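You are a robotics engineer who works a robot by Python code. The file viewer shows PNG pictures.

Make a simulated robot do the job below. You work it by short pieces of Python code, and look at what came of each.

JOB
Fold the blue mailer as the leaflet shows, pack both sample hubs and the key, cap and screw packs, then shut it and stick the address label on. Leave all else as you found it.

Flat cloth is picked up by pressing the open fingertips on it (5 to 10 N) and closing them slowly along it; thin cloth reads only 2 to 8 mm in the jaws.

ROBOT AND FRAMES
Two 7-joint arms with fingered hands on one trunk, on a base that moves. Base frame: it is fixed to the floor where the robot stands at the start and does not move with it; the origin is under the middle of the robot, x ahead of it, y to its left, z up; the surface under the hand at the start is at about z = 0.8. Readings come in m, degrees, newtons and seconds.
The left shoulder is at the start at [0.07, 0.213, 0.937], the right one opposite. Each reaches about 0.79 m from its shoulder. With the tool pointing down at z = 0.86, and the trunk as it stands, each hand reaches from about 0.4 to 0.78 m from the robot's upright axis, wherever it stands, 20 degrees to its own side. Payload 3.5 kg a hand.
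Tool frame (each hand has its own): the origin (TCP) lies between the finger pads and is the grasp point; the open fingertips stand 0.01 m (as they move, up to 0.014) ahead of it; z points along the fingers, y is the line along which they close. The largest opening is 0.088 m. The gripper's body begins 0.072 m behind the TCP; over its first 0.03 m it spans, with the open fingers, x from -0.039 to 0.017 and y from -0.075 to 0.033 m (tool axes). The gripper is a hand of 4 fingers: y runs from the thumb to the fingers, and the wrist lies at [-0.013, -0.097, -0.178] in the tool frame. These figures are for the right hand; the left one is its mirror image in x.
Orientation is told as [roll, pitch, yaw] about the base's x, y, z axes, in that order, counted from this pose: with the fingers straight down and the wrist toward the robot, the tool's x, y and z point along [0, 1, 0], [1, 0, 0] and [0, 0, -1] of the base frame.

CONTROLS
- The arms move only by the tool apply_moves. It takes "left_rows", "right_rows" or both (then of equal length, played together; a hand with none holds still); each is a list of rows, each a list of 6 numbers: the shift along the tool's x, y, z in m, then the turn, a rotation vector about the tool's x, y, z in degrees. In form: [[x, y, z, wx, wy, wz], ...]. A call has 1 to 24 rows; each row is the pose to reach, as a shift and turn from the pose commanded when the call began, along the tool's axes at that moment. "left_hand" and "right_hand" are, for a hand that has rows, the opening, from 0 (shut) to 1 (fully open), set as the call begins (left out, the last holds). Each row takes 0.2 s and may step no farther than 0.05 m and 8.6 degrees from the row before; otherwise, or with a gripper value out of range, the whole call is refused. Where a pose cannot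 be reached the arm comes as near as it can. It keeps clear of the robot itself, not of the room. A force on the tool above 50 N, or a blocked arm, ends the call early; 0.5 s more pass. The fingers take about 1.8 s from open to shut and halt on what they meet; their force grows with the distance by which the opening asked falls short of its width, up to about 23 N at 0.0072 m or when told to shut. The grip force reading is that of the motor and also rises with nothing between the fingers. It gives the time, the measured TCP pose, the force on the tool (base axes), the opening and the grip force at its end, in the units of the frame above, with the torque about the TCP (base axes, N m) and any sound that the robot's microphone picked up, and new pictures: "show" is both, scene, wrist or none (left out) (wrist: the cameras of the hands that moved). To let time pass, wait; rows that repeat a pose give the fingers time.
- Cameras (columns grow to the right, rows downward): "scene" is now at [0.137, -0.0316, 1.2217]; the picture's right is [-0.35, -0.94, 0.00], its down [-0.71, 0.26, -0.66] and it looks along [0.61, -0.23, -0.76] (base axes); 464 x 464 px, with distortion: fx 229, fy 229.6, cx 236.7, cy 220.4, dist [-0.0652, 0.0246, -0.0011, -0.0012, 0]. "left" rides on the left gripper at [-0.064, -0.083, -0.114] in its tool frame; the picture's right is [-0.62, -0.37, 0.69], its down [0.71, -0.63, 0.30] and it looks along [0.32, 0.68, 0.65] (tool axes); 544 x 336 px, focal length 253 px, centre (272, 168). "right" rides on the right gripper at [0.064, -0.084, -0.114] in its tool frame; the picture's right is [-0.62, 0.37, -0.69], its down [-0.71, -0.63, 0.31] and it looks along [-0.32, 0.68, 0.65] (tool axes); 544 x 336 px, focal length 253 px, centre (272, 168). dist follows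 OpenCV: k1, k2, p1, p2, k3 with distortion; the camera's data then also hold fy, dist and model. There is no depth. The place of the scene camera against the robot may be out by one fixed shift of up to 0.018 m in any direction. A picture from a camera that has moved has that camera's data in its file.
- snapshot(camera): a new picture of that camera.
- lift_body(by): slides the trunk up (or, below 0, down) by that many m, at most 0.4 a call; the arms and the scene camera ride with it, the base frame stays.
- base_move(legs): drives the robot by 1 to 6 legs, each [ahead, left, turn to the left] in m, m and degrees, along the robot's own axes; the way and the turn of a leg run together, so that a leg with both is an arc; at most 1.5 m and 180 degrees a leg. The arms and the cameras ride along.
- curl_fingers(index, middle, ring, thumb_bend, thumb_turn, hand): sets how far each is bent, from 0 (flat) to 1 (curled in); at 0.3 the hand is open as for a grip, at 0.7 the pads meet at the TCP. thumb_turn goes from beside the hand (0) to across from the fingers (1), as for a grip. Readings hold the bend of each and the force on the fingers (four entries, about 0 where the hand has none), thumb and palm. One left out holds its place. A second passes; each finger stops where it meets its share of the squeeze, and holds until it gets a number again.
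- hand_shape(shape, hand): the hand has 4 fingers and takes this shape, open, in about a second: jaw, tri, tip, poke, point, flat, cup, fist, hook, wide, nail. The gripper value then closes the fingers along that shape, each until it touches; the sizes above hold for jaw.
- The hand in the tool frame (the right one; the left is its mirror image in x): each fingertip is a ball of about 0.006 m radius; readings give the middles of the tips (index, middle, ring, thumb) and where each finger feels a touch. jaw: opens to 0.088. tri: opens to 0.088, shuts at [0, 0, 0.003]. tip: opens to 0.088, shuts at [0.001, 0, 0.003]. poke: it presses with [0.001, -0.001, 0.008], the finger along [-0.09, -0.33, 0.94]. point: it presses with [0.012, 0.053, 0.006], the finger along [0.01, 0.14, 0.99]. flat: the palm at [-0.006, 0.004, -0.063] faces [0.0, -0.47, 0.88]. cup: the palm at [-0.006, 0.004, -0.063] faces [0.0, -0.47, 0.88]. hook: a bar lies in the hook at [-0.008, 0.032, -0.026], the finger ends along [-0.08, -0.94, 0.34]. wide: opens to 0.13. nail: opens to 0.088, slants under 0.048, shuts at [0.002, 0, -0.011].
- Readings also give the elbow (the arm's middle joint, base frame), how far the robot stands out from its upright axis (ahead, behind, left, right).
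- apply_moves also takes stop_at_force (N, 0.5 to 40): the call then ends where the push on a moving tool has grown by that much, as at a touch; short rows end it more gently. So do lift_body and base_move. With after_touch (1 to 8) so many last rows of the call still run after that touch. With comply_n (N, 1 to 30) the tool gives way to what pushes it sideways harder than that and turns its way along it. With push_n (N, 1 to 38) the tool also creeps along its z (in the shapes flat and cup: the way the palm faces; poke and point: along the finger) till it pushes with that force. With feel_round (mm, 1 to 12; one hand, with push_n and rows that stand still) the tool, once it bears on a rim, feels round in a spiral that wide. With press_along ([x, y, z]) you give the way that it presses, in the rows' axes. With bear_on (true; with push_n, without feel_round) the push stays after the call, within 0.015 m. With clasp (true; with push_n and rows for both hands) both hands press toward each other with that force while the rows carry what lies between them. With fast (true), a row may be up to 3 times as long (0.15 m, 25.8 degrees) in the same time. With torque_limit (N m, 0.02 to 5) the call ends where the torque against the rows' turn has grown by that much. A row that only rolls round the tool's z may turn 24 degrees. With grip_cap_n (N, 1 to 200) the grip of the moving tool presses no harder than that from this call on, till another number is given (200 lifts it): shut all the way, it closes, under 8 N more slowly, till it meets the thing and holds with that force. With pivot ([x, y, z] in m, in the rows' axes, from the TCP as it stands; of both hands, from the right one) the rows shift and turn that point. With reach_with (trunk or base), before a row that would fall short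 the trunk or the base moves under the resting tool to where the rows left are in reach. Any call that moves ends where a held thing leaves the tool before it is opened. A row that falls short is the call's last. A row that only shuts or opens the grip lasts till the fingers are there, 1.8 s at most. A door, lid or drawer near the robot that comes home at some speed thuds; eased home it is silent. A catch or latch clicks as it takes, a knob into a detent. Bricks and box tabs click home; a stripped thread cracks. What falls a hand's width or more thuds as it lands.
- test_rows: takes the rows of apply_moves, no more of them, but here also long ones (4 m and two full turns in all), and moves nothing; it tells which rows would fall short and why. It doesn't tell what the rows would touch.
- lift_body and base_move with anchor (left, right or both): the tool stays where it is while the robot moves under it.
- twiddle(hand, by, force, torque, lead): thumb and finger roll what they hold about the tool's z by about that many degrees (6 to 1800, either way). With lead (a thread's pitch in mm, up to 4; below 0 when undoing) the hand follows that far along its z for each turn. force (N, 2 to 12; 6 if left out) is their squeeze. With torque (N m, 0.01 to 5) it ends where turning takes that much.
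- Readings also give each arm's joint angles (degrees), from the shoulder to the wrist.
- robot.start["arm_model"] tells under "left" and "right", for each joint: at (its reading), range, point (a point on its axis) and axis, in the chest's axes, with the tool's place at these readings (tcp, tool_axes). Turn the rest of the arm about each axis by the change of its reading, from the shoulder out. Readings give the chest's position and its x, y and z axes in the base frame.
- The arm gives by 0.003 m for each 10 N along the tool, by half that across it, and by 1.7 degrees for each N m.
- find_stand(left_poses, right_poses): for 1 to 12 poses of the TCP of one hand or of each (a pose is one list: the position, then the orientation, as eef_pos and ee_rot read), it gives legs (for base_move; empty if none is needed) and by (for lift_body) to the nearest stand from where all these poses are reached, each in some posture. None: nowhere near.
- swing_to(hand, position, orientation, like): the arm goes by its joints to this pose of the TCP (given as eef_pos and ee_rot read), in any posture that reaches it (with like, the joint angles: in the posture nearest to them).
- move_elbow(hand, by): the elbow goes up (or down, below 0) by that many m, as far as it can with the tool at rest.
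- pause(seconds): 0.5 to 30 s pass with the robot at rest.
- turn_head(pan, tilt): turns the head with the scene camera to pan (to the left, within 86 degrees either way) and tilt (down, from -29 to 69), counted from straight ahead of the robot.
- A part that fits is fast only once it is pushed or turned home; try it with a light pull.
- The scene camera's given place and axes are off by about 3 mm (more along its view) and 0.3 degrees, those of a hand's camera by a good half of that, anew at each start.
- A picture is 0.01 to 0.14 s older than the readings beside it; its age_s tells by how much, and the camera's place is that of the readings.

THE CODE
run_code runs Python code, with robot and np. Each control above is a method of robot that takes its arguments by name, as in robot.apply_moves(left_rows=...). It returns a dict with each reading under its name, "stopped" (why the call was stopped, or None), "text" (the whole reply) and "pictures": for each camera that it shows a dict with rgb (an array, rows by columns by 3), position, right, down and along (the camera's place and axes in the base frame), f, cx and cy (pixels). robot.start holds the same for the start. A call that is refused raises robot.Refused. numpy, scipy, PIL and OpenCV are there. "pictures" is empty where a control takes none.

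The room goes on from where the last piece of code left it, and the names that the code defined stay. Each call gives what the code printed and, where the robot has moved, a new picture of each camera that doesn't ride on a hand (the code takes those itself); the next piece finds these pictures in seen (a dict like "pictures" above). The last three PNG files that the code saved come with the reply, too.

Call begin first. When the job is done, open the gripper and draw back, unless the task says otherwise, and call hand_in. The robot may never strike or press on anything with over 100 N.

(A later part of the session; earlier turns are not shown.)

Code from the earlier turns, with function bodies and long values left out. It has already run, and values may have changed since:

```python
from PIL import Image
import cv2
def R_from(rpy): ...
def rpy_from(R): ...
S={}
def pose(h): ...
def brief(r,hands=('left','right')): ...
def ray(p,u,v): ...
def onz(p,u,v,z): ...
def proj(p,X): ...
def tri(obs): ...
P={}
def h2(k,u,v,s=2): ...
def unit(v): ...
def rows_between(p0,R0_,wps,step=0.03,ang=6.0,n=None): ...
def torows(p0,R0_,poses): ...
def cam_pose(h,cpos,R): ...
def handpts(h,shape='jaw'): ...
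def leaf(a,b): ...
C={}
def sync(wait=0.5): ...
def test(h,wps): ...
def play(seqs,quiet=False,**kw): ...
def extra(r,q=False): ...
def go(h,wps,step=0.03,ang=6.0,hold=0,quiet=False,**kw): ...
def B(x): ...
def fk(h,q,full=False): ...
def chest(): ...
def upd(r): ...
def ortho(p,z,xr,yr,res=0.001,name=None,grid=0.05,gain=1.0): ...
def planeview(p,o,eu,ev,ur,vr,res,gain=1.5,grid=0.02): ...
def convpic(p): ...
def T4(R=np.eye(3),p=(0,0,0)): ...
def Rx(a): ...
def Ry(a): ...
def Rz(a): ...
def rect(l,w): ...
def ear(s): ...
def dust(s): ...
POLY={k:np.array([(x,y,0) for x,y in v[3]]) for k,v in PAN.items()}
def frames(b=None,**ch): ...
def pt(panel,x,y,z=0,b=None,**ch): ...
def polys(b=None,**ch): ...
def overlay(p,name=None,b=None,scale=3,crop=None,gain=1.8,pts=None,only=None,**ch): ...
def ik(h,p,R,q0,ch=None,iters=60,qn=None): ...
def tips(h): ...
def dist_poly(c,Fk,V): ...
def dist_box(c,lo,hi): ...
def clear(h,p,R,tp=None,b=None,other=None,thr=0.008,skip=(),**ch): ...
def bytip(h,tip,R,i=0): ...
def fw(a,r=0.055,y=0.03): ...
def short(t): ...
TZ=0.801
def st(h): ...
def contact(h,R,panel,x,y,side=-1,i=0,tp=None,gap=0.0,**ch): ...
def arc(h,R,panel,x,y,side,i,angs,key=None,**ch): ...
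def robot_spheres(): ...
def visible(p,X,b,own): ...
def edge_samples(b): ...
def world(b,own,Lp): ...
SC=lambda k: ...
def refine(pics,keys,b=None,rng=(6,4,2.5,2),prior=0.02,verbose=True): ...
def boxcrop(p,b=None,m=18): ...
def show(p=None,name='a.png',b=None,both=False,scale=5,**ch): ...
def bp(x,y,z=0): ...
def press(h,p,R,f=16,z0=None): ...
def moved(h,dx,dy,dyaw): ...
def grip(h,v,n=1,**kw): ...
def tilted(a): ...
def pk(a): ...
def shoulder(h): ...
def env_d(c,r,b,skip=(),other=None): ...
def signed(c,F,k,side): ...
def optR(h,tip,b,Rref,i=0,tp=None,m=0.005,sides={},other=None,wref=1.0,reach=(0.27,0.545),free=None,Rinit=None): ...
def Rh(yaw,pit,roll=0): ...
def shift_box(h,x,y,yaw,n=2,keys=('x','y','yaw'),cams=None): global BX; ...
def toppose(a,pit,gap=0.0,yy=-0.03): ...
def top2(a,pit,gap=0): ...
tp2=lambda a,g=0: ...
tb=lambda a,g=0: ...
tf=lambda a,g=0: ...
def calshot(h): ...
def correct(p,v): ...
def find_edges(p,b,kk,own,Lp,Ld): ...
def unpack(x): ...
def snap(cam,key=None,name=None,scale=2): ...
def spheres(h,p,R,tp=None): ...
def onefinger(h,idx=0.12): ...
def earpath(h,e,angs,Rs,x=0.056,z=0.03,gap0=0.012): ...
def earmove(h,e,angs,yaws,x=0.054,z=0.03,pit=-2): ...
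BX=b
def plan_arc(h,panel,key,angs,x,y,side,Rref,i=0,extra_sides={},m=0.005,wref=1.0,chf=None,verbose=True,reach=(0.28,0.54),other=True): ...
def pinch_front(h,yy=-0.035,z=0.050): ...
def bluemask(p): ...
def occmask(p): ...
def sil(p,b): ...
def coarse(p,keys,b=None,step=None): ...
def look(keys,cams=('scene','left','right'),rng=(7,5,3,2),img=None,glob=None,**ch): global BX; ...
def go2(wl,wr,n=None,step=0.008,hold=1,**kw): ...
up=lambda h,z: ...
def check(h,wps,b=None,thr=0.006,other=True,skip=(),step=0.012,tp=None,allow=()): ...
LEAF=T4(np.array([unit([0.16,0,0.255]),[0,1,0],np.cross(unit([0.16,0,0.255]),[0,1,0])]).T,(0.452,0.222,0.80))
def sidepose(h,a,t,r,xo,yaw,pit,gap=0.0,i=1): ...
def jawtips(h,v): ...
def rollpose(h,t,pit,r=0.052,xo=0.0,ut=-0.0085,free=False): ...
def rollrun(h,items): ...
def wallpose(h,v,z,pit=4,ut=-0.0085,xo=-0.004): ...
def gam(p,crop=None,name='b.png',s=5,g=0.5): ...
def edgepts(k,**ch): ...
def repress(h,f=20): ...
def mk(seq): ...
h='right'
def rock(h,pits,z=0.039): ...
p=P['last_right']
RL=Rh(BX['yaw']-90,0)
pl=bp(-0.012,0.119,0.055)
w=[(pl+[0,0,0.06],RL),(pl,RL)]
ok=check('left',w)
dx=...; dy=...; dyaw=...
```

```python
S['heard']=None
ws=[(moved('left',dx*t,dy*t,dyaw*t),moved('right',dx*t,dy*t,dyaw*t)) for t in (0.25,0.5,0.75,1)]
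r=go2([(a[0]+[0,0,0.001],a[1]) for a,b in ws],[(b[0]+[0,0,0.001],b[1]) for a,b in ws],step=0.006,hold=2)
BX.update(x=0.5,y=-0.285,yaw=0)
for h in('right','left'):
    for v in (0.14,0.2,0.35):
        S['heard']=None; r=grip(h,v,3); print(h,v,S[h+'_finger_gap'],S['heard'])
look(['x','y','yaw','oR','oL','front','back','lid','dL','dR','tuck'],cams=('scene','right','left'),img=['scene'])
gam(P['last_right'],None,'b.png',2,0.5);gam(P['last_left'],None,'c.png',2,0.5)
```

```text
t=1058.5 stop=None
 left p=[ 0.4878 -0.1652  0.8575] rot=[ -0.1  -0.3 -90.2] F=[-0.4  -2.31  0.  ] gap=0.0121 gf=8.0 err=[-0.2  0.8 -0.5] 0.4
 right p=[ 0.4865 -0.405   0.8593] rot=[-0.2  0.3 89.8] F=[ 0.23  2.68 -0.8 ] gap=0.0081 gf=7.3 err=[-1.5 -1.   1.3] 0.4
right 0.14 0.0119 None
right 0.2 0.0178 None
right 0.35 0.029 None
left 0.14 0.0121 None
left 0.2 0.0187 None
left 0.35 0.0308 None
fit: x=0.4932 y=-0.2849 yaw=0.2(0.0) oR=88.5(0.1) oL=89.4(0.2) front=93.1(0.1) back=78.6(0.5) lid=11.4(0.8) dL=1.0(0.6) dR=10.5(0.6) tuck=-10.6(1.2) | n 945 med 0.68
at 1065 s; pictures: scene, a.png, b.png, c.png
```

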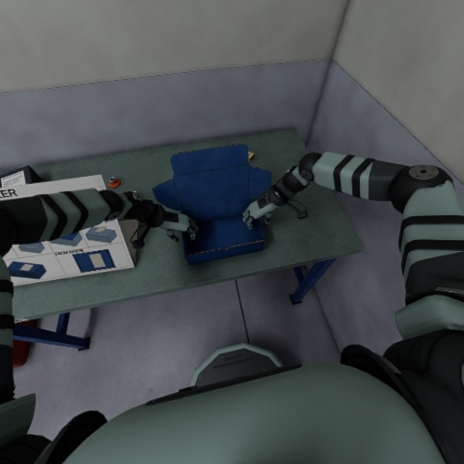

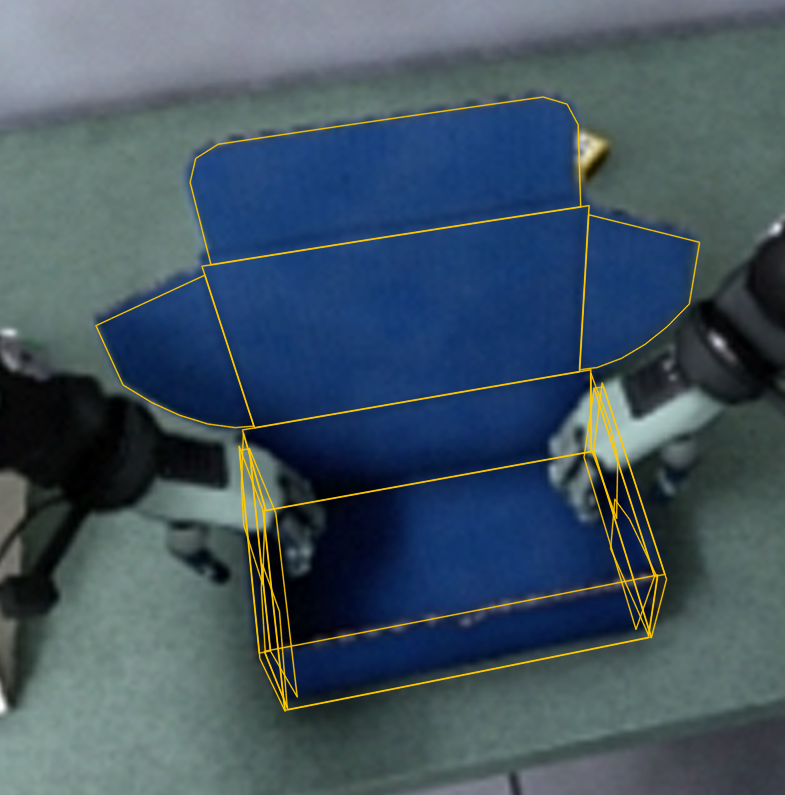

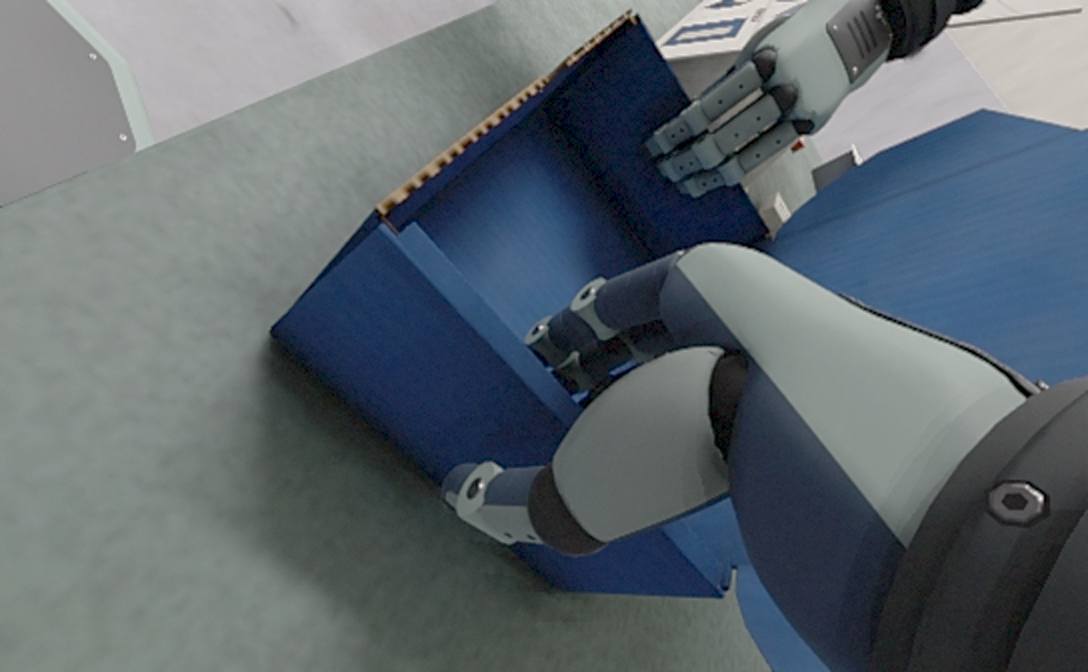

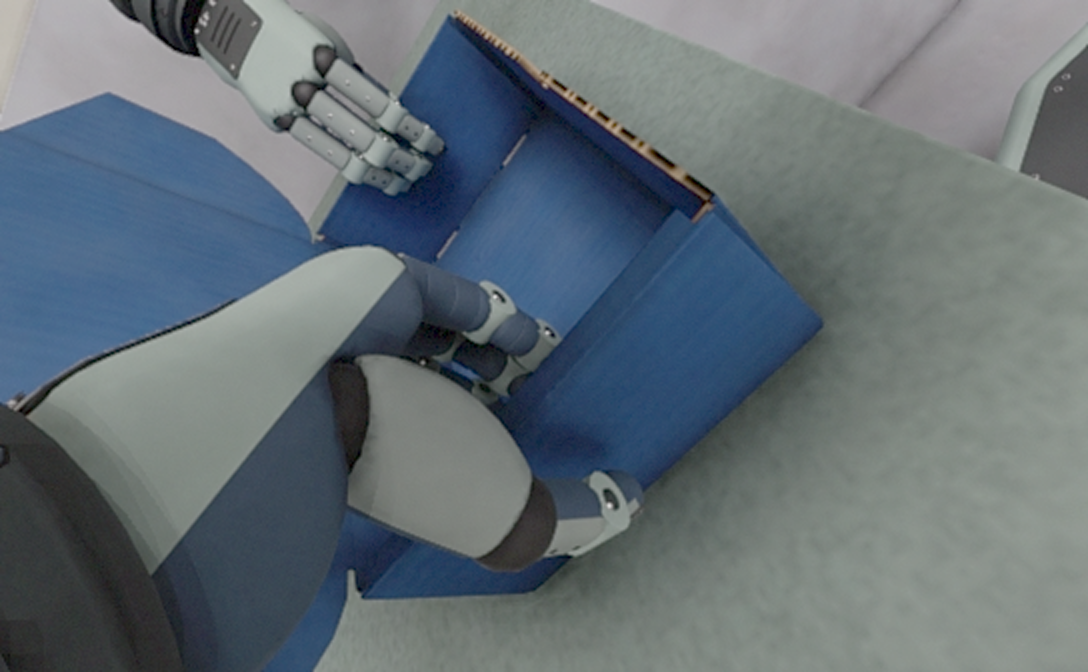

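```python
sync()
BX.update(front=88,back=87,lid=0,tuck=0)
go2(up('left',0.075),up('right',0.075),step=0.015,grip_cap_n=200)
wl=[(np.array([0.40,-0.08,0.98]),Rh(-70,-10))]
if check('left',wl): go('left',wl,quiet=True,hold=1)
look(['x','y','yaw','oR','oL','front','back','lid','dL','dR','tuck'],cams=('scene','right','left'),img=['scene'],glob=['x','y','yaw'])
wr=[(bp(-0.005,0.02,0.075),Rh(80,5))]
if check('right',[(bp(-0.005,0.02,0.13),Rh(80,5))]+wr):
    go('right',[(bp(-0.005,0.02,0.13),Rh(80,5))]+wr,hold=2,quiet=True)
    p=snap('right'); gam(p,None,'b.png',2,0.45)
```

```text
t=1067.4 stop=None
 left p=[ 0.4885 -0.1658  0.934 ] rot=[  0.   -0.3 -90.1] F=[-0.52  0.62 -1.2 ] gap=0.0309 gf=0.0 err=[ 0.4 -2.2  1.8] 0.2
 right p=[ 0.4868 -0.4047  0.9341] rot=[-0.2  0.3 89.7] F=[-0.2   0.57 -0.2 ] gap=0.029 gf=0.1 err=[ 0.3  0.5 -0.2] 0.0
   every row is in reach 
fit: x=0.4994 y=-0.2853 yaw=0.5(0.1) oR=88.7(0.1) oL=87.6(0.2) front=89.1(0.2) back=86.6(0.7) lid=-0.4(1.0) dL=0.6(0.7) dR=8.7(0.9) tuck=-0.2(1.0) | n 1223 med 0.45
   every row is in reach
at 1073 s; pictures: scene, a.png, b.png
```

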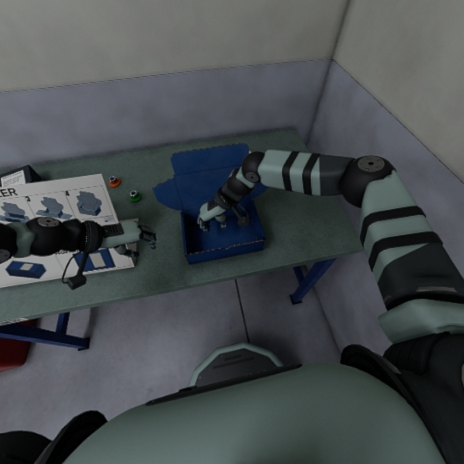

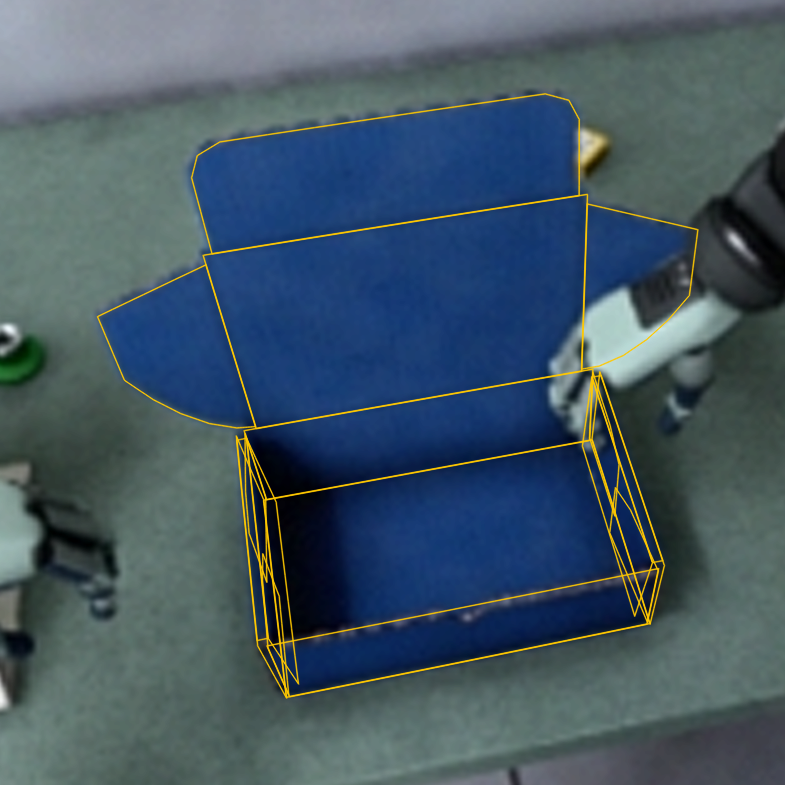

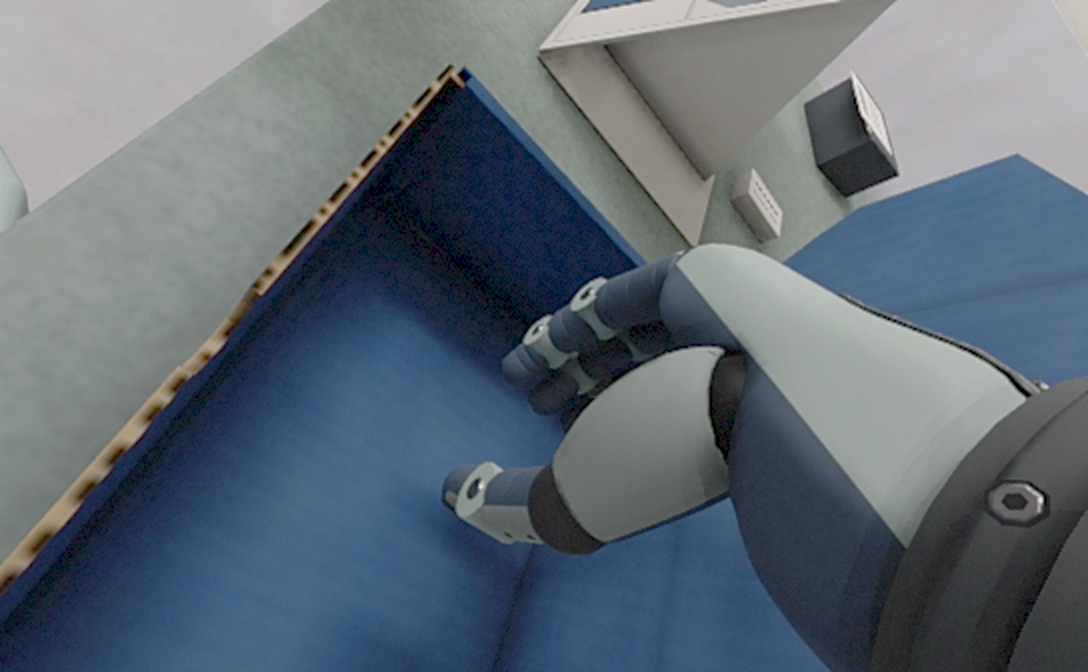

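```python
ims=[snap('right')['rgb'].astype(float) for _ in range(10)]
p=dict(P['last_right']); m=np.mean(ims,0)
cr=m[20:220,140:340]
im=np.clip(255*(cr/40)**0.6,0,255).astype(np.uint8)
im=cv2.resize(im,None,fx=5,fy=5,interpolation=cv2.INTER_CUBIC)
for X in [bp(x,y,0) for x in(-0.074,-0.055,-0.03,0,0.03) for y in(0.1125,)]:
    uv=(proj(p,X)[0]-[140,20]+0.5)*5; cv2.drawMarker(im,(int(uv[0]),int(uv[1])),(255,0,0),cv2.MARKER_CROSS,6,1)
Image.fromarray(im).save('a.png')
```

```text
at 1073 s; pictures: a.png
```

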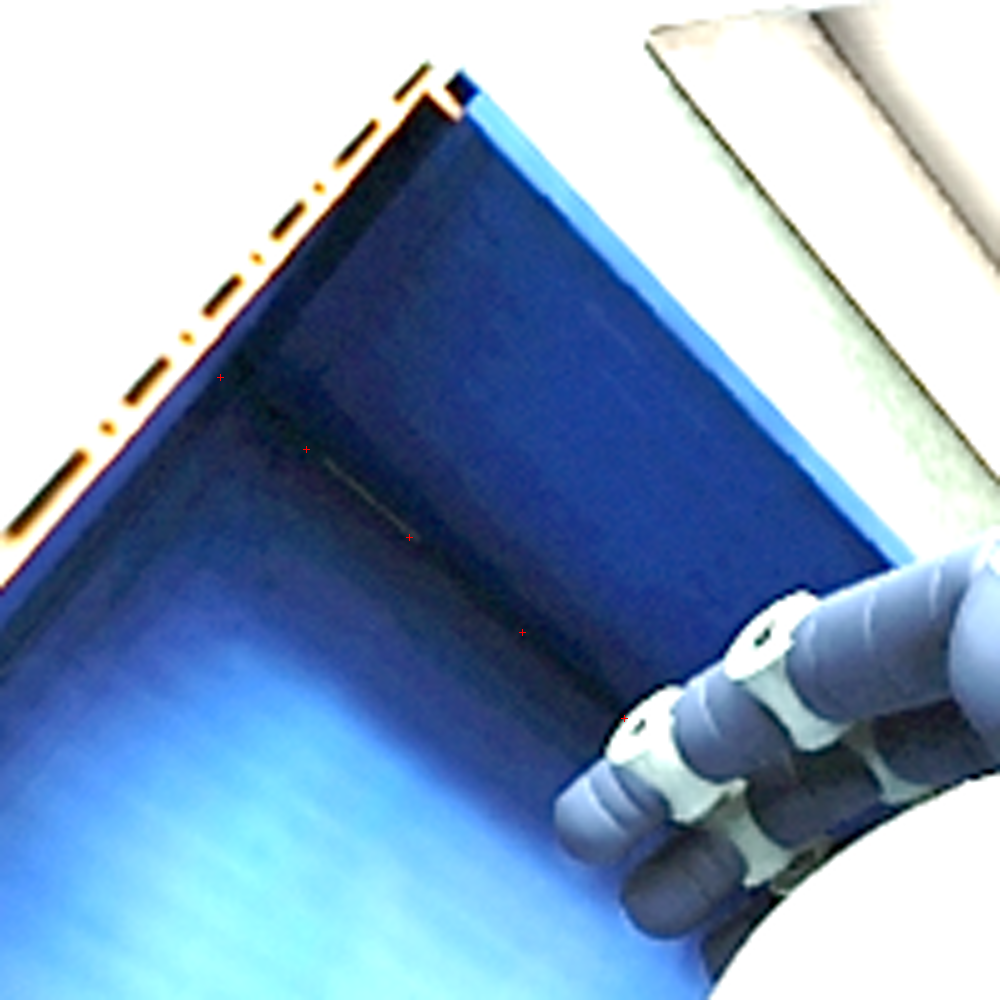

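```python
P['tabL']=dict(P['last_right'],rgb=np.clip(255*(m/40)**0.6,0,255).astype(np.uint8))
w=[(bp(-0.005,0.02,0.13),Rh(80,5)),(np.array([0.42,-0.47,0.97]),Rh(70,-5))]
if check('right',w): go('right',w,quiet=True,hold=1)
w=[(bp(-0.005,-0.02,0.14),Rh(-80,5)),(bp(-0.005,-0.02,0.075),Rh(-80,5))]
if check('left',w):
    go('left',w,quiet=True,hold=2)
    m2=np.mean([snap('left')['rgb'].astype(float) for _ in range(6)],0)
    P['tabR']=dict(P['last_left'],rgb=np.clip(255*(m2/160)**0.6,0,255).astype(np.uint8))
    Fb=frames()['base'];ex,ey=Fb[:3,0],Fb[:3,1]
    a=planeview(P['tabL'],bp(0,0,0.0015),ex,ey,(-0.08,0.06),(0.095,0.135),0.0002,gain=1.5,grid=0.01)
    b=planeview(P['tabR'],bp(0,0,0.0015),ex,-ey,(-0.08,0.06),(0.095,0.135),0.0002,gain=1.0,grid=0.01)
    Image.fromarray(np.vstack([a,b])).resize((1400,800)).save('a.png'); gam(P['tabR'],(204,20,404,220),'b.png',5,1)
```

```text
every row is in reach 
   every row is in reach
at 1080 s; pictures: scene, a.png, b.png
```

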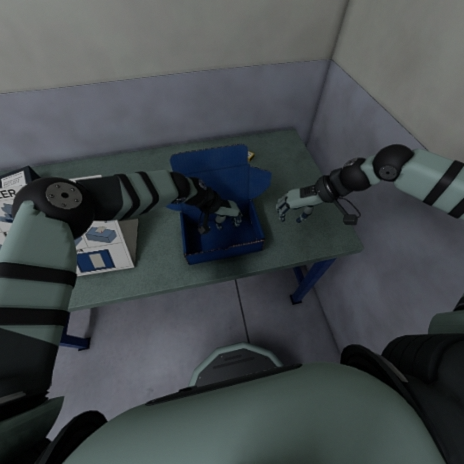

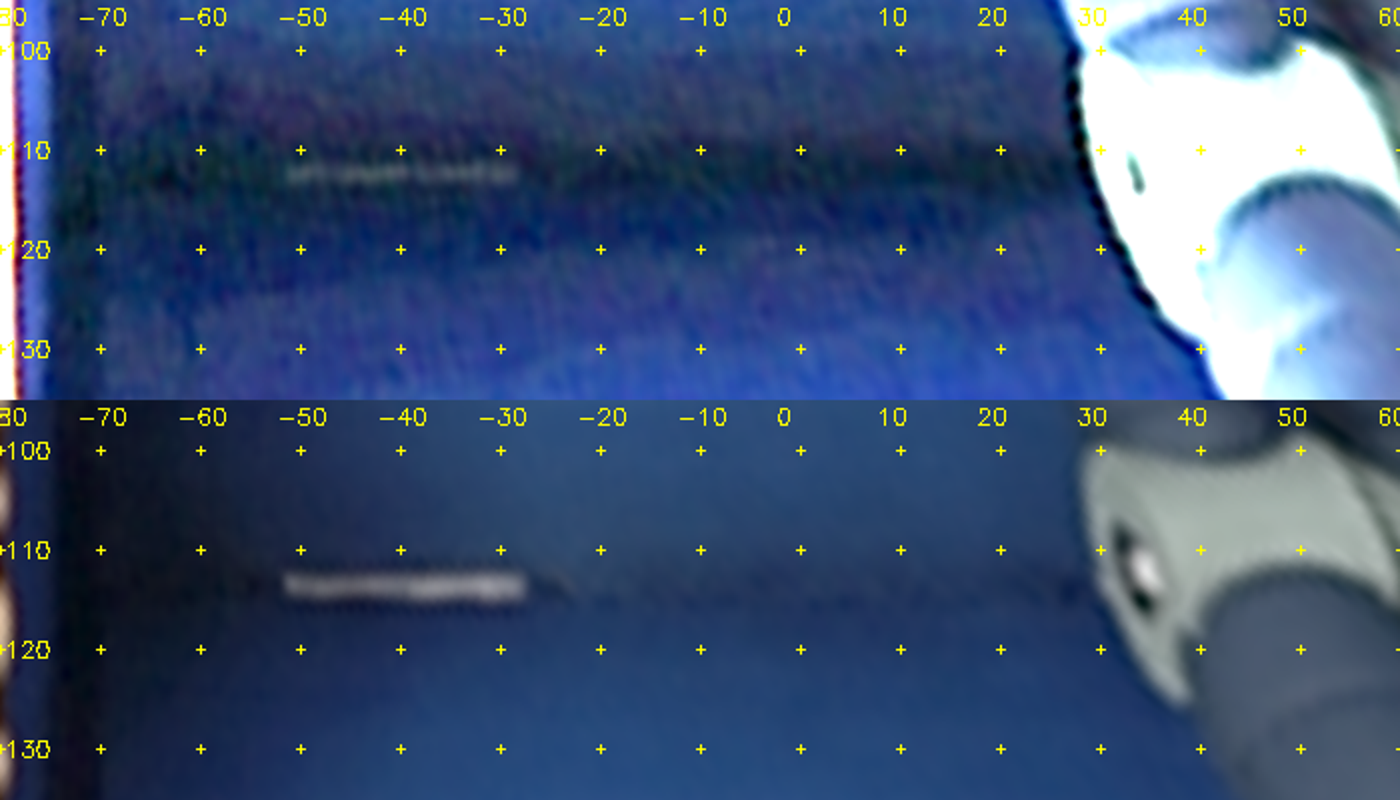

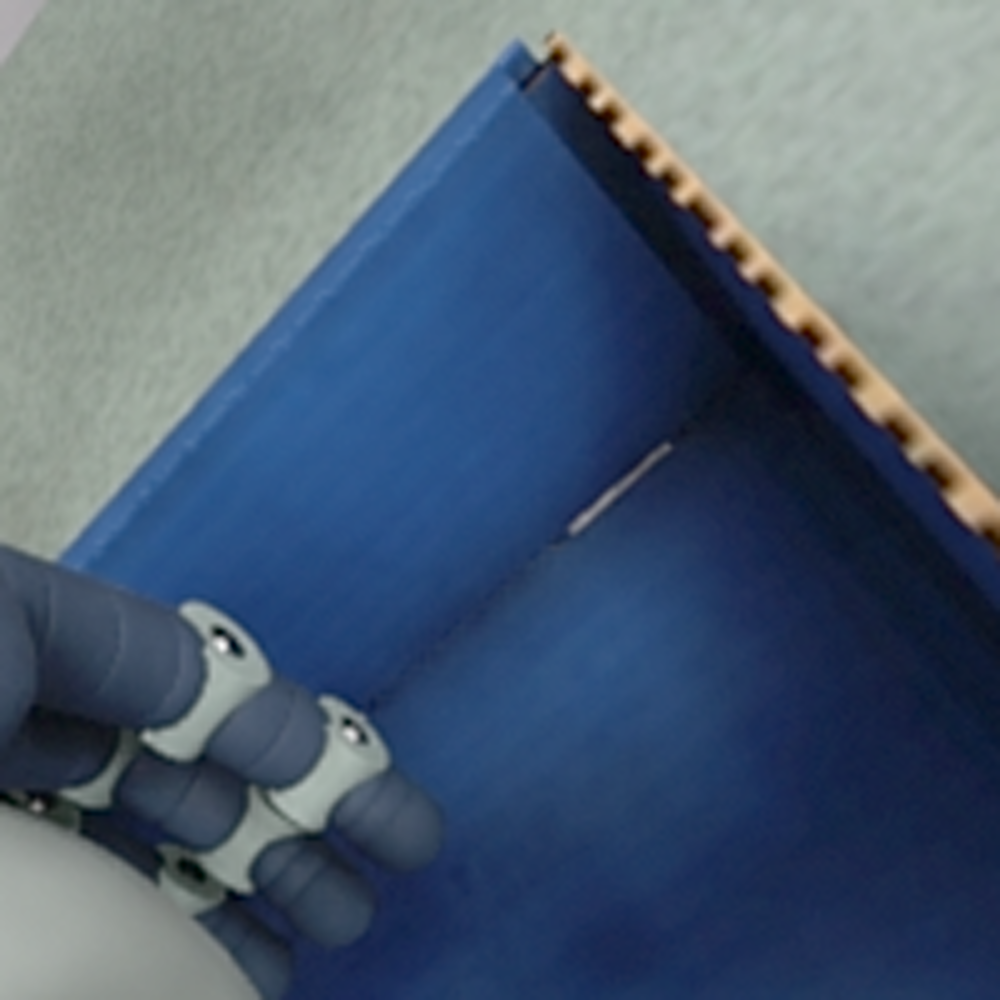

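```python
def tabview(cam,n=4):
    m2=np.mean([snap(cam)['rgb'].astype(float) for _ in range(n)],0)
    q=dict(P['last_'+cam],rgb=np.clip(255*(m2/(160 if cam=='left' else 40))**0.6,0,255).astype(np.uint8))
    Fb=frames()['base']
    return planeview(q,bp(0,0,0.0015),Fb[:3,0],Fb[:3,1]*(-1 if cam=='left' else 1),(-0.08,0.03),(0.10,0.125),0.0002,gain=1.0,grid=0.01)
def strip_press(h,f=8,x=-0.01):
    sg=1 if h=='left' else -1; R=Rh(BX['yaw']-sg*90,0)
    grip(h,0.03,3)
    tp=tips(h); tm=(tp[0]+tp[1])/2
    p=bp(x,sg*0.1185,0.078+0.001+0.006)-R@tm
    w=[(p+[0,0,0.04],R),(p+[0,0,0.006],R)]
    if not check(h,w): return
    go(h,w,step=0.02,hold=1,quiet=True); S['heard']=None
    for dz in np.arange(0.002,-0.009,-0.0015):
        go(h,(p+[0,0,dz],R),hold=2,quiet=True); print(round(dz,4),S[h+'_eef_pos'][2],S[h+'_contact_force'],S[h+'_finger forces'],S['heard'])
        if S[h+'_contact_force'][2]>f: break
v0=tabview('left')
strip_press('right')
v1=tabview('left')
S['heard']=None; go('right',up('right',0.03),step=0.005,quiet=True,hold=1); print(S['heard'])
v2=tabview('left')
Image.fromarray(np.vstack([v0,v1,v2])).resize((1100,750)).save('a.png')
```

```text
near [ 0.487 -0.411  0.897] sR:middle_tip 6
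   every row is in reach 
0.002 0.8932 [-0.06 -0.21 -0.7 ] [0.0, 0.0, 0.0, 0.0, 0.0, 0.0] None
0.0005 0.8914 [0.32 0.46 0.1 ] [0.1, 0.1, 0.0, 0.0, 0.0, 0.0] None
-0.001 0.8909 [1.29 0.74 1.1 ] [1.2, 0.6, 0.1, 0.1, 0.0, 0.0] None
-0.0025 0.8908 [0.37 0.78 5.6 ] [4.8, 0.1, 0.0, 0.1, 0.1, 0.0] None
-0.004 0.8899 [-0.79 -0.14  7.1 ] [6.9, 0.3, 0.1, 0.0, 0.1, 0.1] None
-0.0055 0.8901 [0.11 0.53 9.7 ] [10.4, 0.0, 0.0, 0.1, 0.0, 0.0] None
None
at 1090 s; pictures: scene, a.png
```

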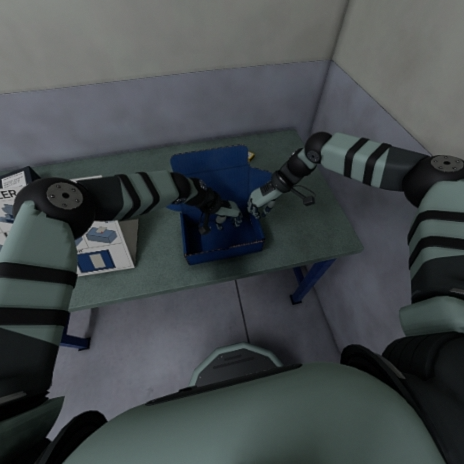

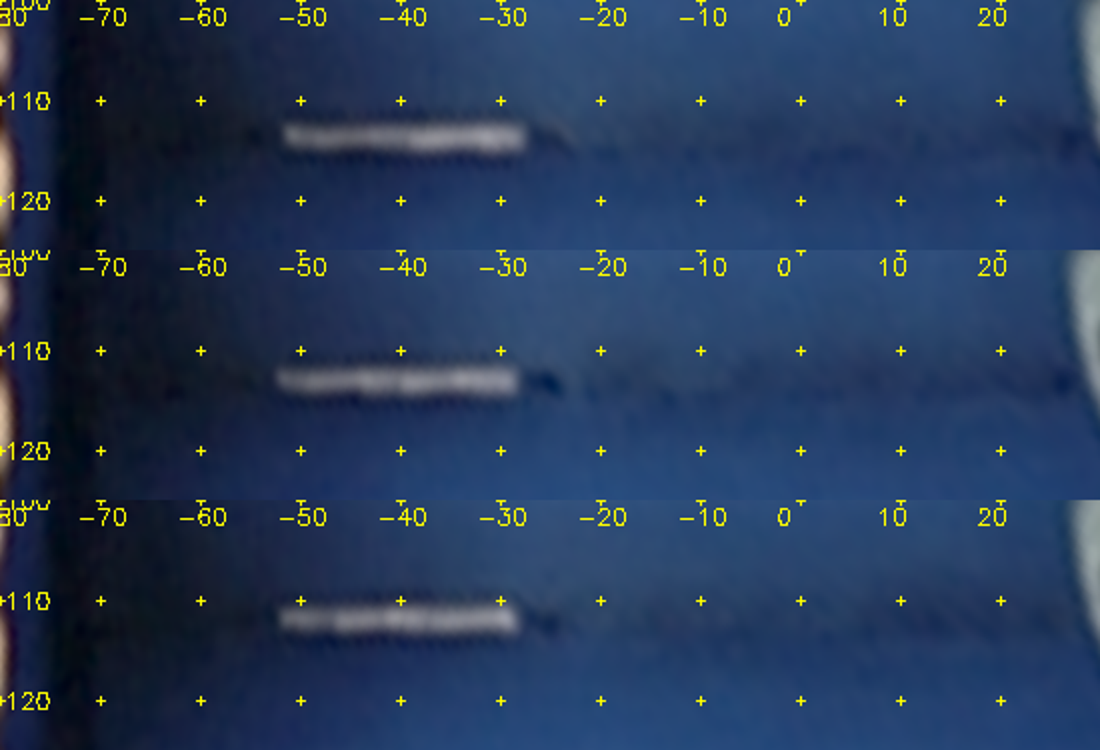

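```python
w=[(bp(-0.005,-0.02,0.14),Rh(-80,5)),(bp(-0.01,0.125,0.14),Rh(-90,0))]
if check('left',w): go('left',w,quiet=True,hold=1)
w=[(bp(-0.005,-0.05,0.14),Rh(80,5)),(bp(-0.005,0.0,0.075),Rh(80,5))]
if check('right',w):
    go('right',w,quiet=True,hold=2,right_hand=0.3)
    look(['x','y','yaw','oL','oR'],img=[])
    v0=tabview('right',8)
    strip_press('left')
    v1=tabview('right',8)
    S['heard']=None; go('left',up('left',0.03),step=0.005,quiet=True,hold=1); print(S['heard'])
    v2=tabview('right',8)
    Image.fromarray(np.clip(np.vstack([v0,v1,v2])*1.6,0,255).astype(np.uint8)).resize((1100,750)).save('a.png')
```

```text
every row is in reach 
   every row is in reach 
fit: x=0.4967 y=-0.2836 yaw=0.3(0.1) oL=90.5(0.2) oR=86.1(0.3) | n 869 med 0.71
   near [ 0.484 -0.158  0.896] oL:index_tip 6 | sL:index_tip 6
   every row is in reach 
0.002 0.8914 [ 0.23 -0.16 -0.1 ] [0.0, 0.0, 0.0, 0.0, 0.1, 0.0] None
0.0005 0.891 [ 0.74 -0.17  1.3 ] [1.4, 0.0, 0.0, 0.0, 0.0, 0.0] None
-0.001 0.8905 [ 1.05 -0.22  2.8 ] [3.1, 0.0, 0.0, 0.0, 0.0, 0.0] None
-0.0025 0.8908 [ 0.02 -0.1   7.1 ] [6.2, 0.0, 0.0, 0.0, 0.1, 0.1] None
-0.004 0.8907 [-0.59 -0.11  7.5 ] [7.7, 0.1, 0.0, 0.0, 0.0, 0.0] None
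-0.0055 0.8899 [-0.74  0.17 11.8 ] [11.5, 0.1, 0.0, 0.0, 0.0, 0.1] None
None
at 1106 s; pictures: scene, a.png
```

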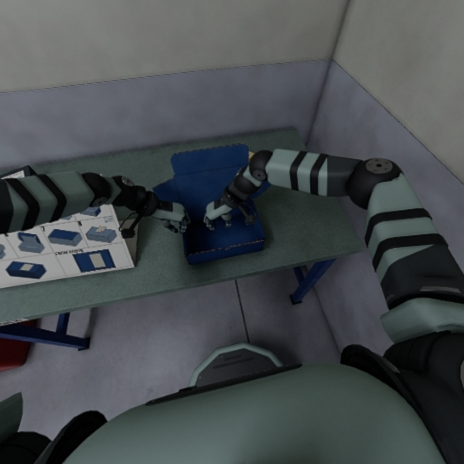

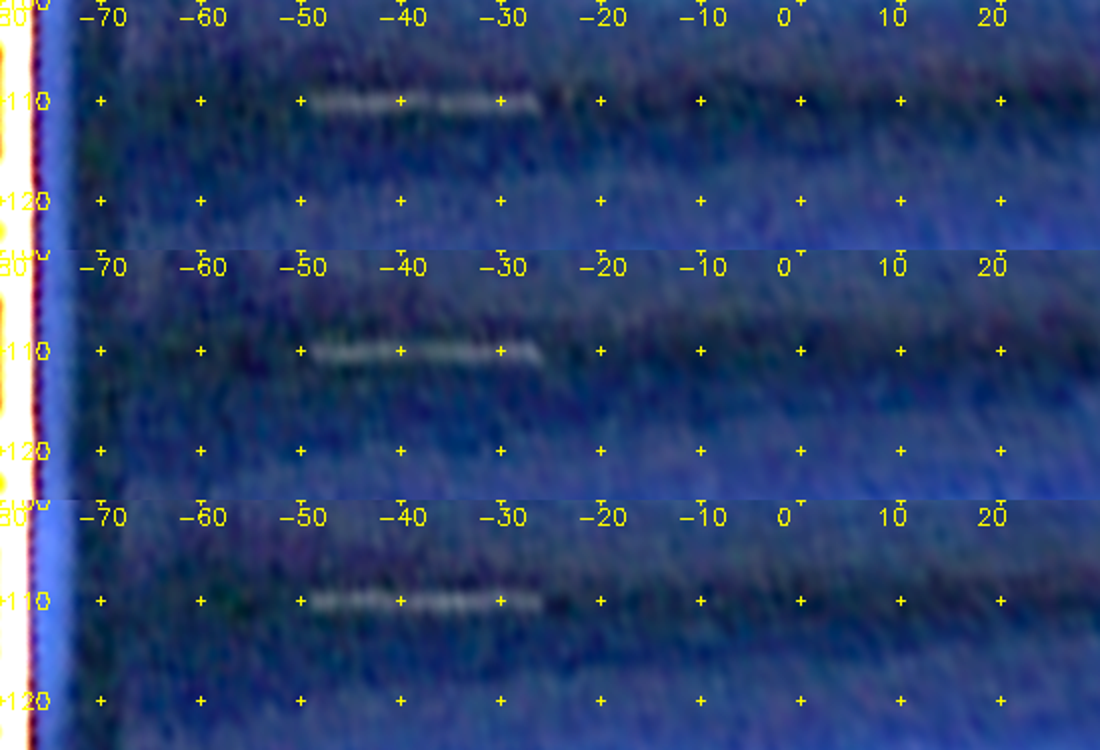

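```python
print(S['stands out'],S['trunk travel left (down, up)'],S['robot x, y, heading'],S['chest position'])
def wristof(h,p,R): return p+R@np.array([0.013 if h=='left' else -0.013,-0.097,-0.178])
def armclear(h,v=True):
    p,R=pose(h);w=wristof(h,p,R);e=np.array(S[h+'_elbow']);sh=shoulder(h)
    c=np.vstack([w+(e-w)*np.linspace(0,1,10)[:,None],e+(sh-e)*np.linspace(0,1,10)[:,None]]);r=np.r_[np.full(10,0.045),np.full(10,0.055)]
    F=frames();D={'box':min((dist_poly(c,F[k],POLY[k])-r).min() for k in POLY),'table':(dist_box(c,(0.356,-0.745,TZ-0.035),(1.045,0.62,TZ))-r).min(),
      'leaf':(dist_poly(c,LEAF,np.array([(0,-0.215,0),(0.305,-0.215,0),(0.305,0.215,0),(0,0.215,0)]))-r).min(),'wall':(c[:,1]+0.84-r).min()}
    if v: print(' arm',h,'elbow',e,{k:round(float(x),3) for k,x in D.items()},'q',np.round(S[h+'_joint angles']))
    return min(D.values())
look(['x','y','yaw'],img=[])
wr=[(bp(-0.02,-0.02,0.14),Rh(80,5)),(np.array([0.47,-0.50,1.02]),Rh(50,-10)),(np.array([0.52,-0.55,1.16]),Rh(15,-30)),(np.array([0.58,-0.52,1.20]),Rh(0,-30))]
wl=[(np.array([0.45,-0.12,1.0]),Rh(-80,0)),(np.array([0.48,-0.08,1.15]),Rh(-45,-20)),(np.array([0.58,0.0,1.20]),Rh(0,-30))]
okr=check('right',wr,thr=0.015); okl=check('left',wl,thr=0.02)
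print(okr,okl)
```

```text
[0.581, 0.265, 0.396, 0.378] [-0.775, 0.065] [-0.0719, -0.2345, -10.2] [-0.028  -0.2445  1.2103]
fit: x=0.4972 y=-0.2845 yaw=0.7(0.0) | n 832 med 0.56
   every row is in reach 
   every row is in reach 
True True
at 1106 s; pictures: scene
```

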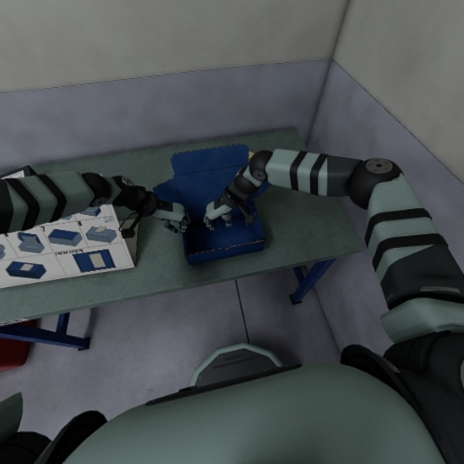

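```python
for w in wr: go('right',w,quiet=True,right_hand=1.0 if w is not wr[0] else 0.3); armclear('right')
for w in wl: go('left',w,quiet=True,left_hand=1.0); armclear('left')
sync()
snap('scene','sA','a.png',2); snap('left','lE','b.png',2); snap('right','rE','c.png',2)
```

```text
arm right elbow [ 0.3  -0.59  1.23] {'box': 0.079, 'table': 0.283, 'leaf': 0.379, 'wall': 0.195} q [  95.   31.   77.   89.   49.  -16. -107.]
 arm right elbow [ 0.15 -0.73  1.22] {'box': 0.247, 'table': 0.331, 'leaf': 0.616, 'wall': 0.055} q [ 99.  73.  83. 107.  44. -14. -99.]
 arm right elbow [ 0.11 -0.74  1.24] {'box': 0.326, 'table': 0.417, 'leaf': 0.654, 'wall': 0.045} q [109.  81.  90. 116.  42.  12. -72.]
 arm right elbow [ 0.2  -0.7   1.27] {'box': 0.274, 'table': 0.439, 'leaf': 0.583, 'wall': 0.085} q [109.  61.  96. 106.  58.  30. -55.]
 arm left elbow [0.25 0.13 1.34] {'box': 0.186, 'table': 0.331, 'leaf': 0.161, 'wall': 0.753} q [125.  37.  39. 104.  17. -27. -94.]
 arm left elbow [0.15 0.21 1.34] {'box': 0.312, 'table': 0.438, 'leaf': 0.28, 'wall': 0.754} q [144.  59.  45. 118.  24.  -9. -68.]
 arm left elbow [0.18 0.16 1.38] {'box': 0.297, 'table': 0.46, 'leaf': 0.278, 'wall': 0.754} q [145.  46.  45. 110.  40.  24. -34.]
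at 1123 s; pictures: scene, a.png, b.png, c.png
```

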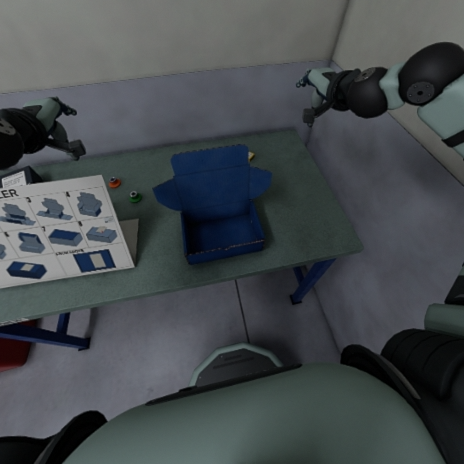

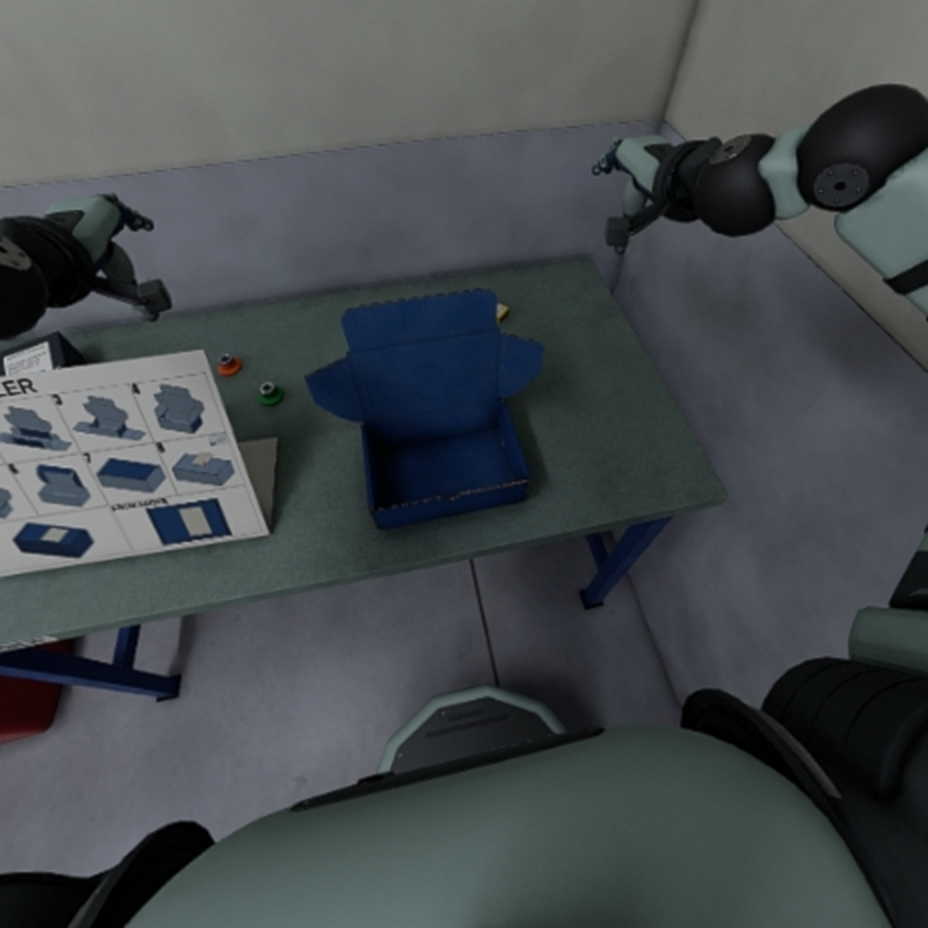

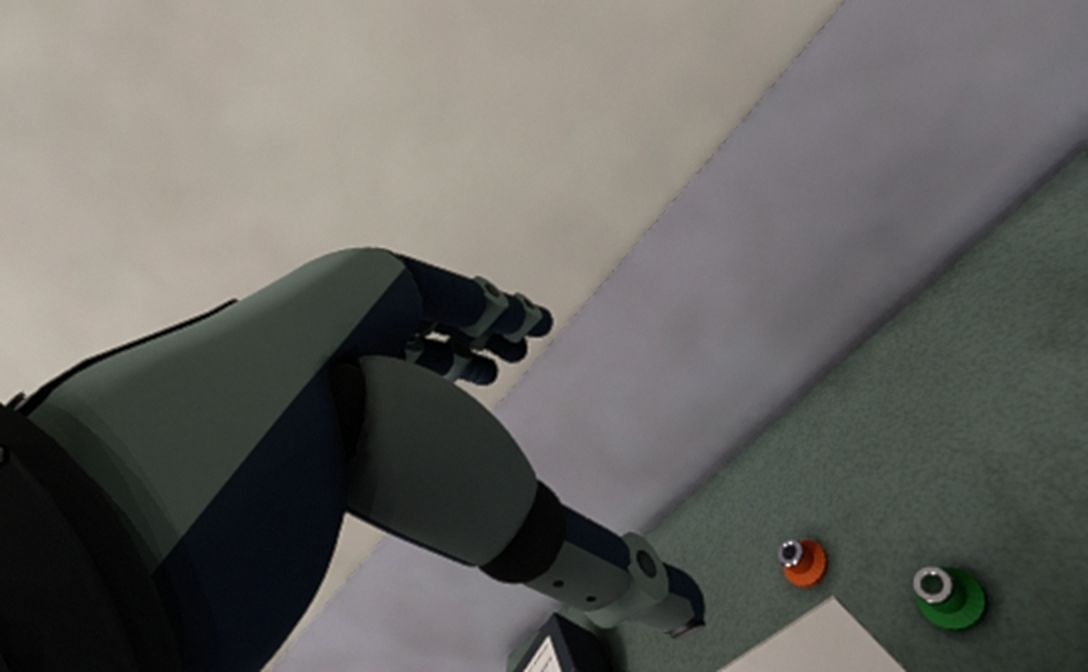

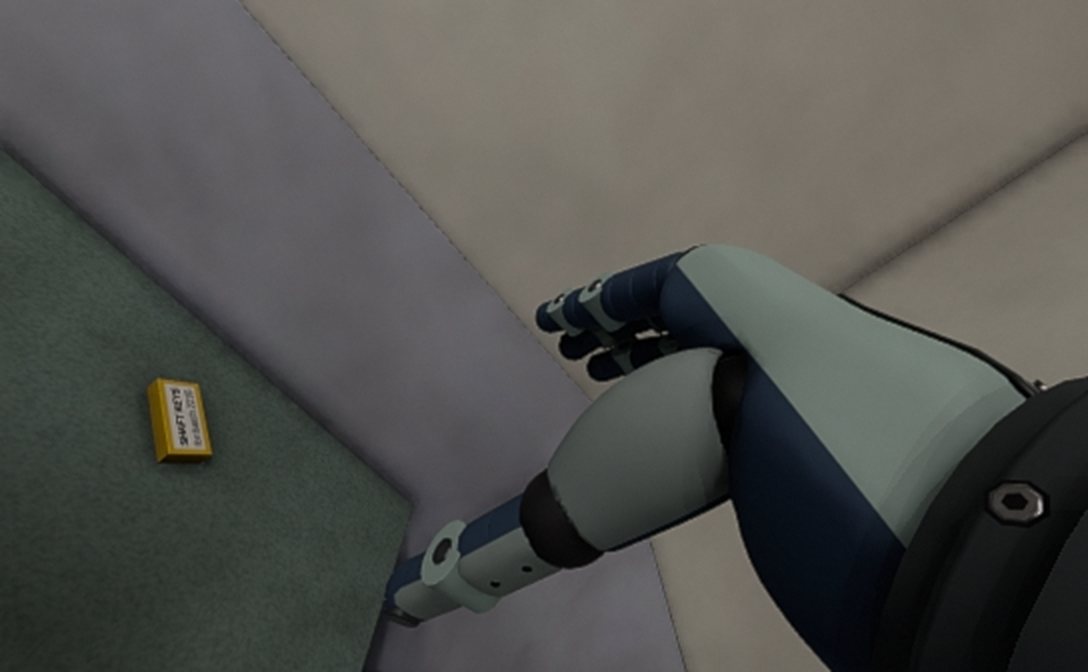

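```python
def drive(X,Y,head=0.0,**kw):
    cp,cR=chest(); hd=np.degrees(np.arctan2(cR[1,0],cR[0,0])); d=Rz(-hd)@np.array([X-cp[0],Y-cp[1],0])
    r=upd(robot.base_move(legs=[[float(d[0]),float(d[1]),float(head-hd) if abs(head-hd)>1 else 0.0]],**kw)); sync()
    cp,cR=chest(); print('drive',r['stopped'],cp.round(3),round(np.degrees(np.arctan2(cR[1,0],cR[0,0])),1),S.get('heard') if 'heard' in r else ''); return r
drive(0.13,-0.245)
armclear('right');armclear('left')
go('right',(np.array([0.74,-0.50,1.05]),Rh(0,0)),hold=2,quiet=True); armclear('right')
p=snap('right','rF','b.png',2)
a=ortho(p,0.801+0.018,(0.82,0.96),(-0.53,-0.39),0.00025,None,0.02,1.5)
b=ortho(P['rE'],0.801+0.018,(0.82,0.96),(-0.53,-0.39),0.00025,None,0.02,1.5)
Image.fromarray(np.hstack([a,b])).save('a.png')
```

```text
drive None [ 0.132 -0.246  1.212] 0.0 
 arm right elbow [ 0.36 -0.7   1.27] {'box': 0.219, 'table': 0.384, 'leaf': 0.554, 'wall': 0.085} q [109.  61.  96. 106.  58.  30. -55.]
 arm left elbow [0.34 0.17 1.38] {'box': 0.241, 'table': 0.385, 'leaf': 0.207, 'wall': 0.752} q [145.  46.  45. 110.  39.  24. -34.]
 arm right elbow [ 0.42 -0.65  1.26] {'box': 0.148, 'table': 0.378, 'leaf': 0.502, 'wall': 0.135} q [103.  46.  88.  86.  68.  15. -52.]
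at 1131 s; pictures: scene, b.png, a.png
```

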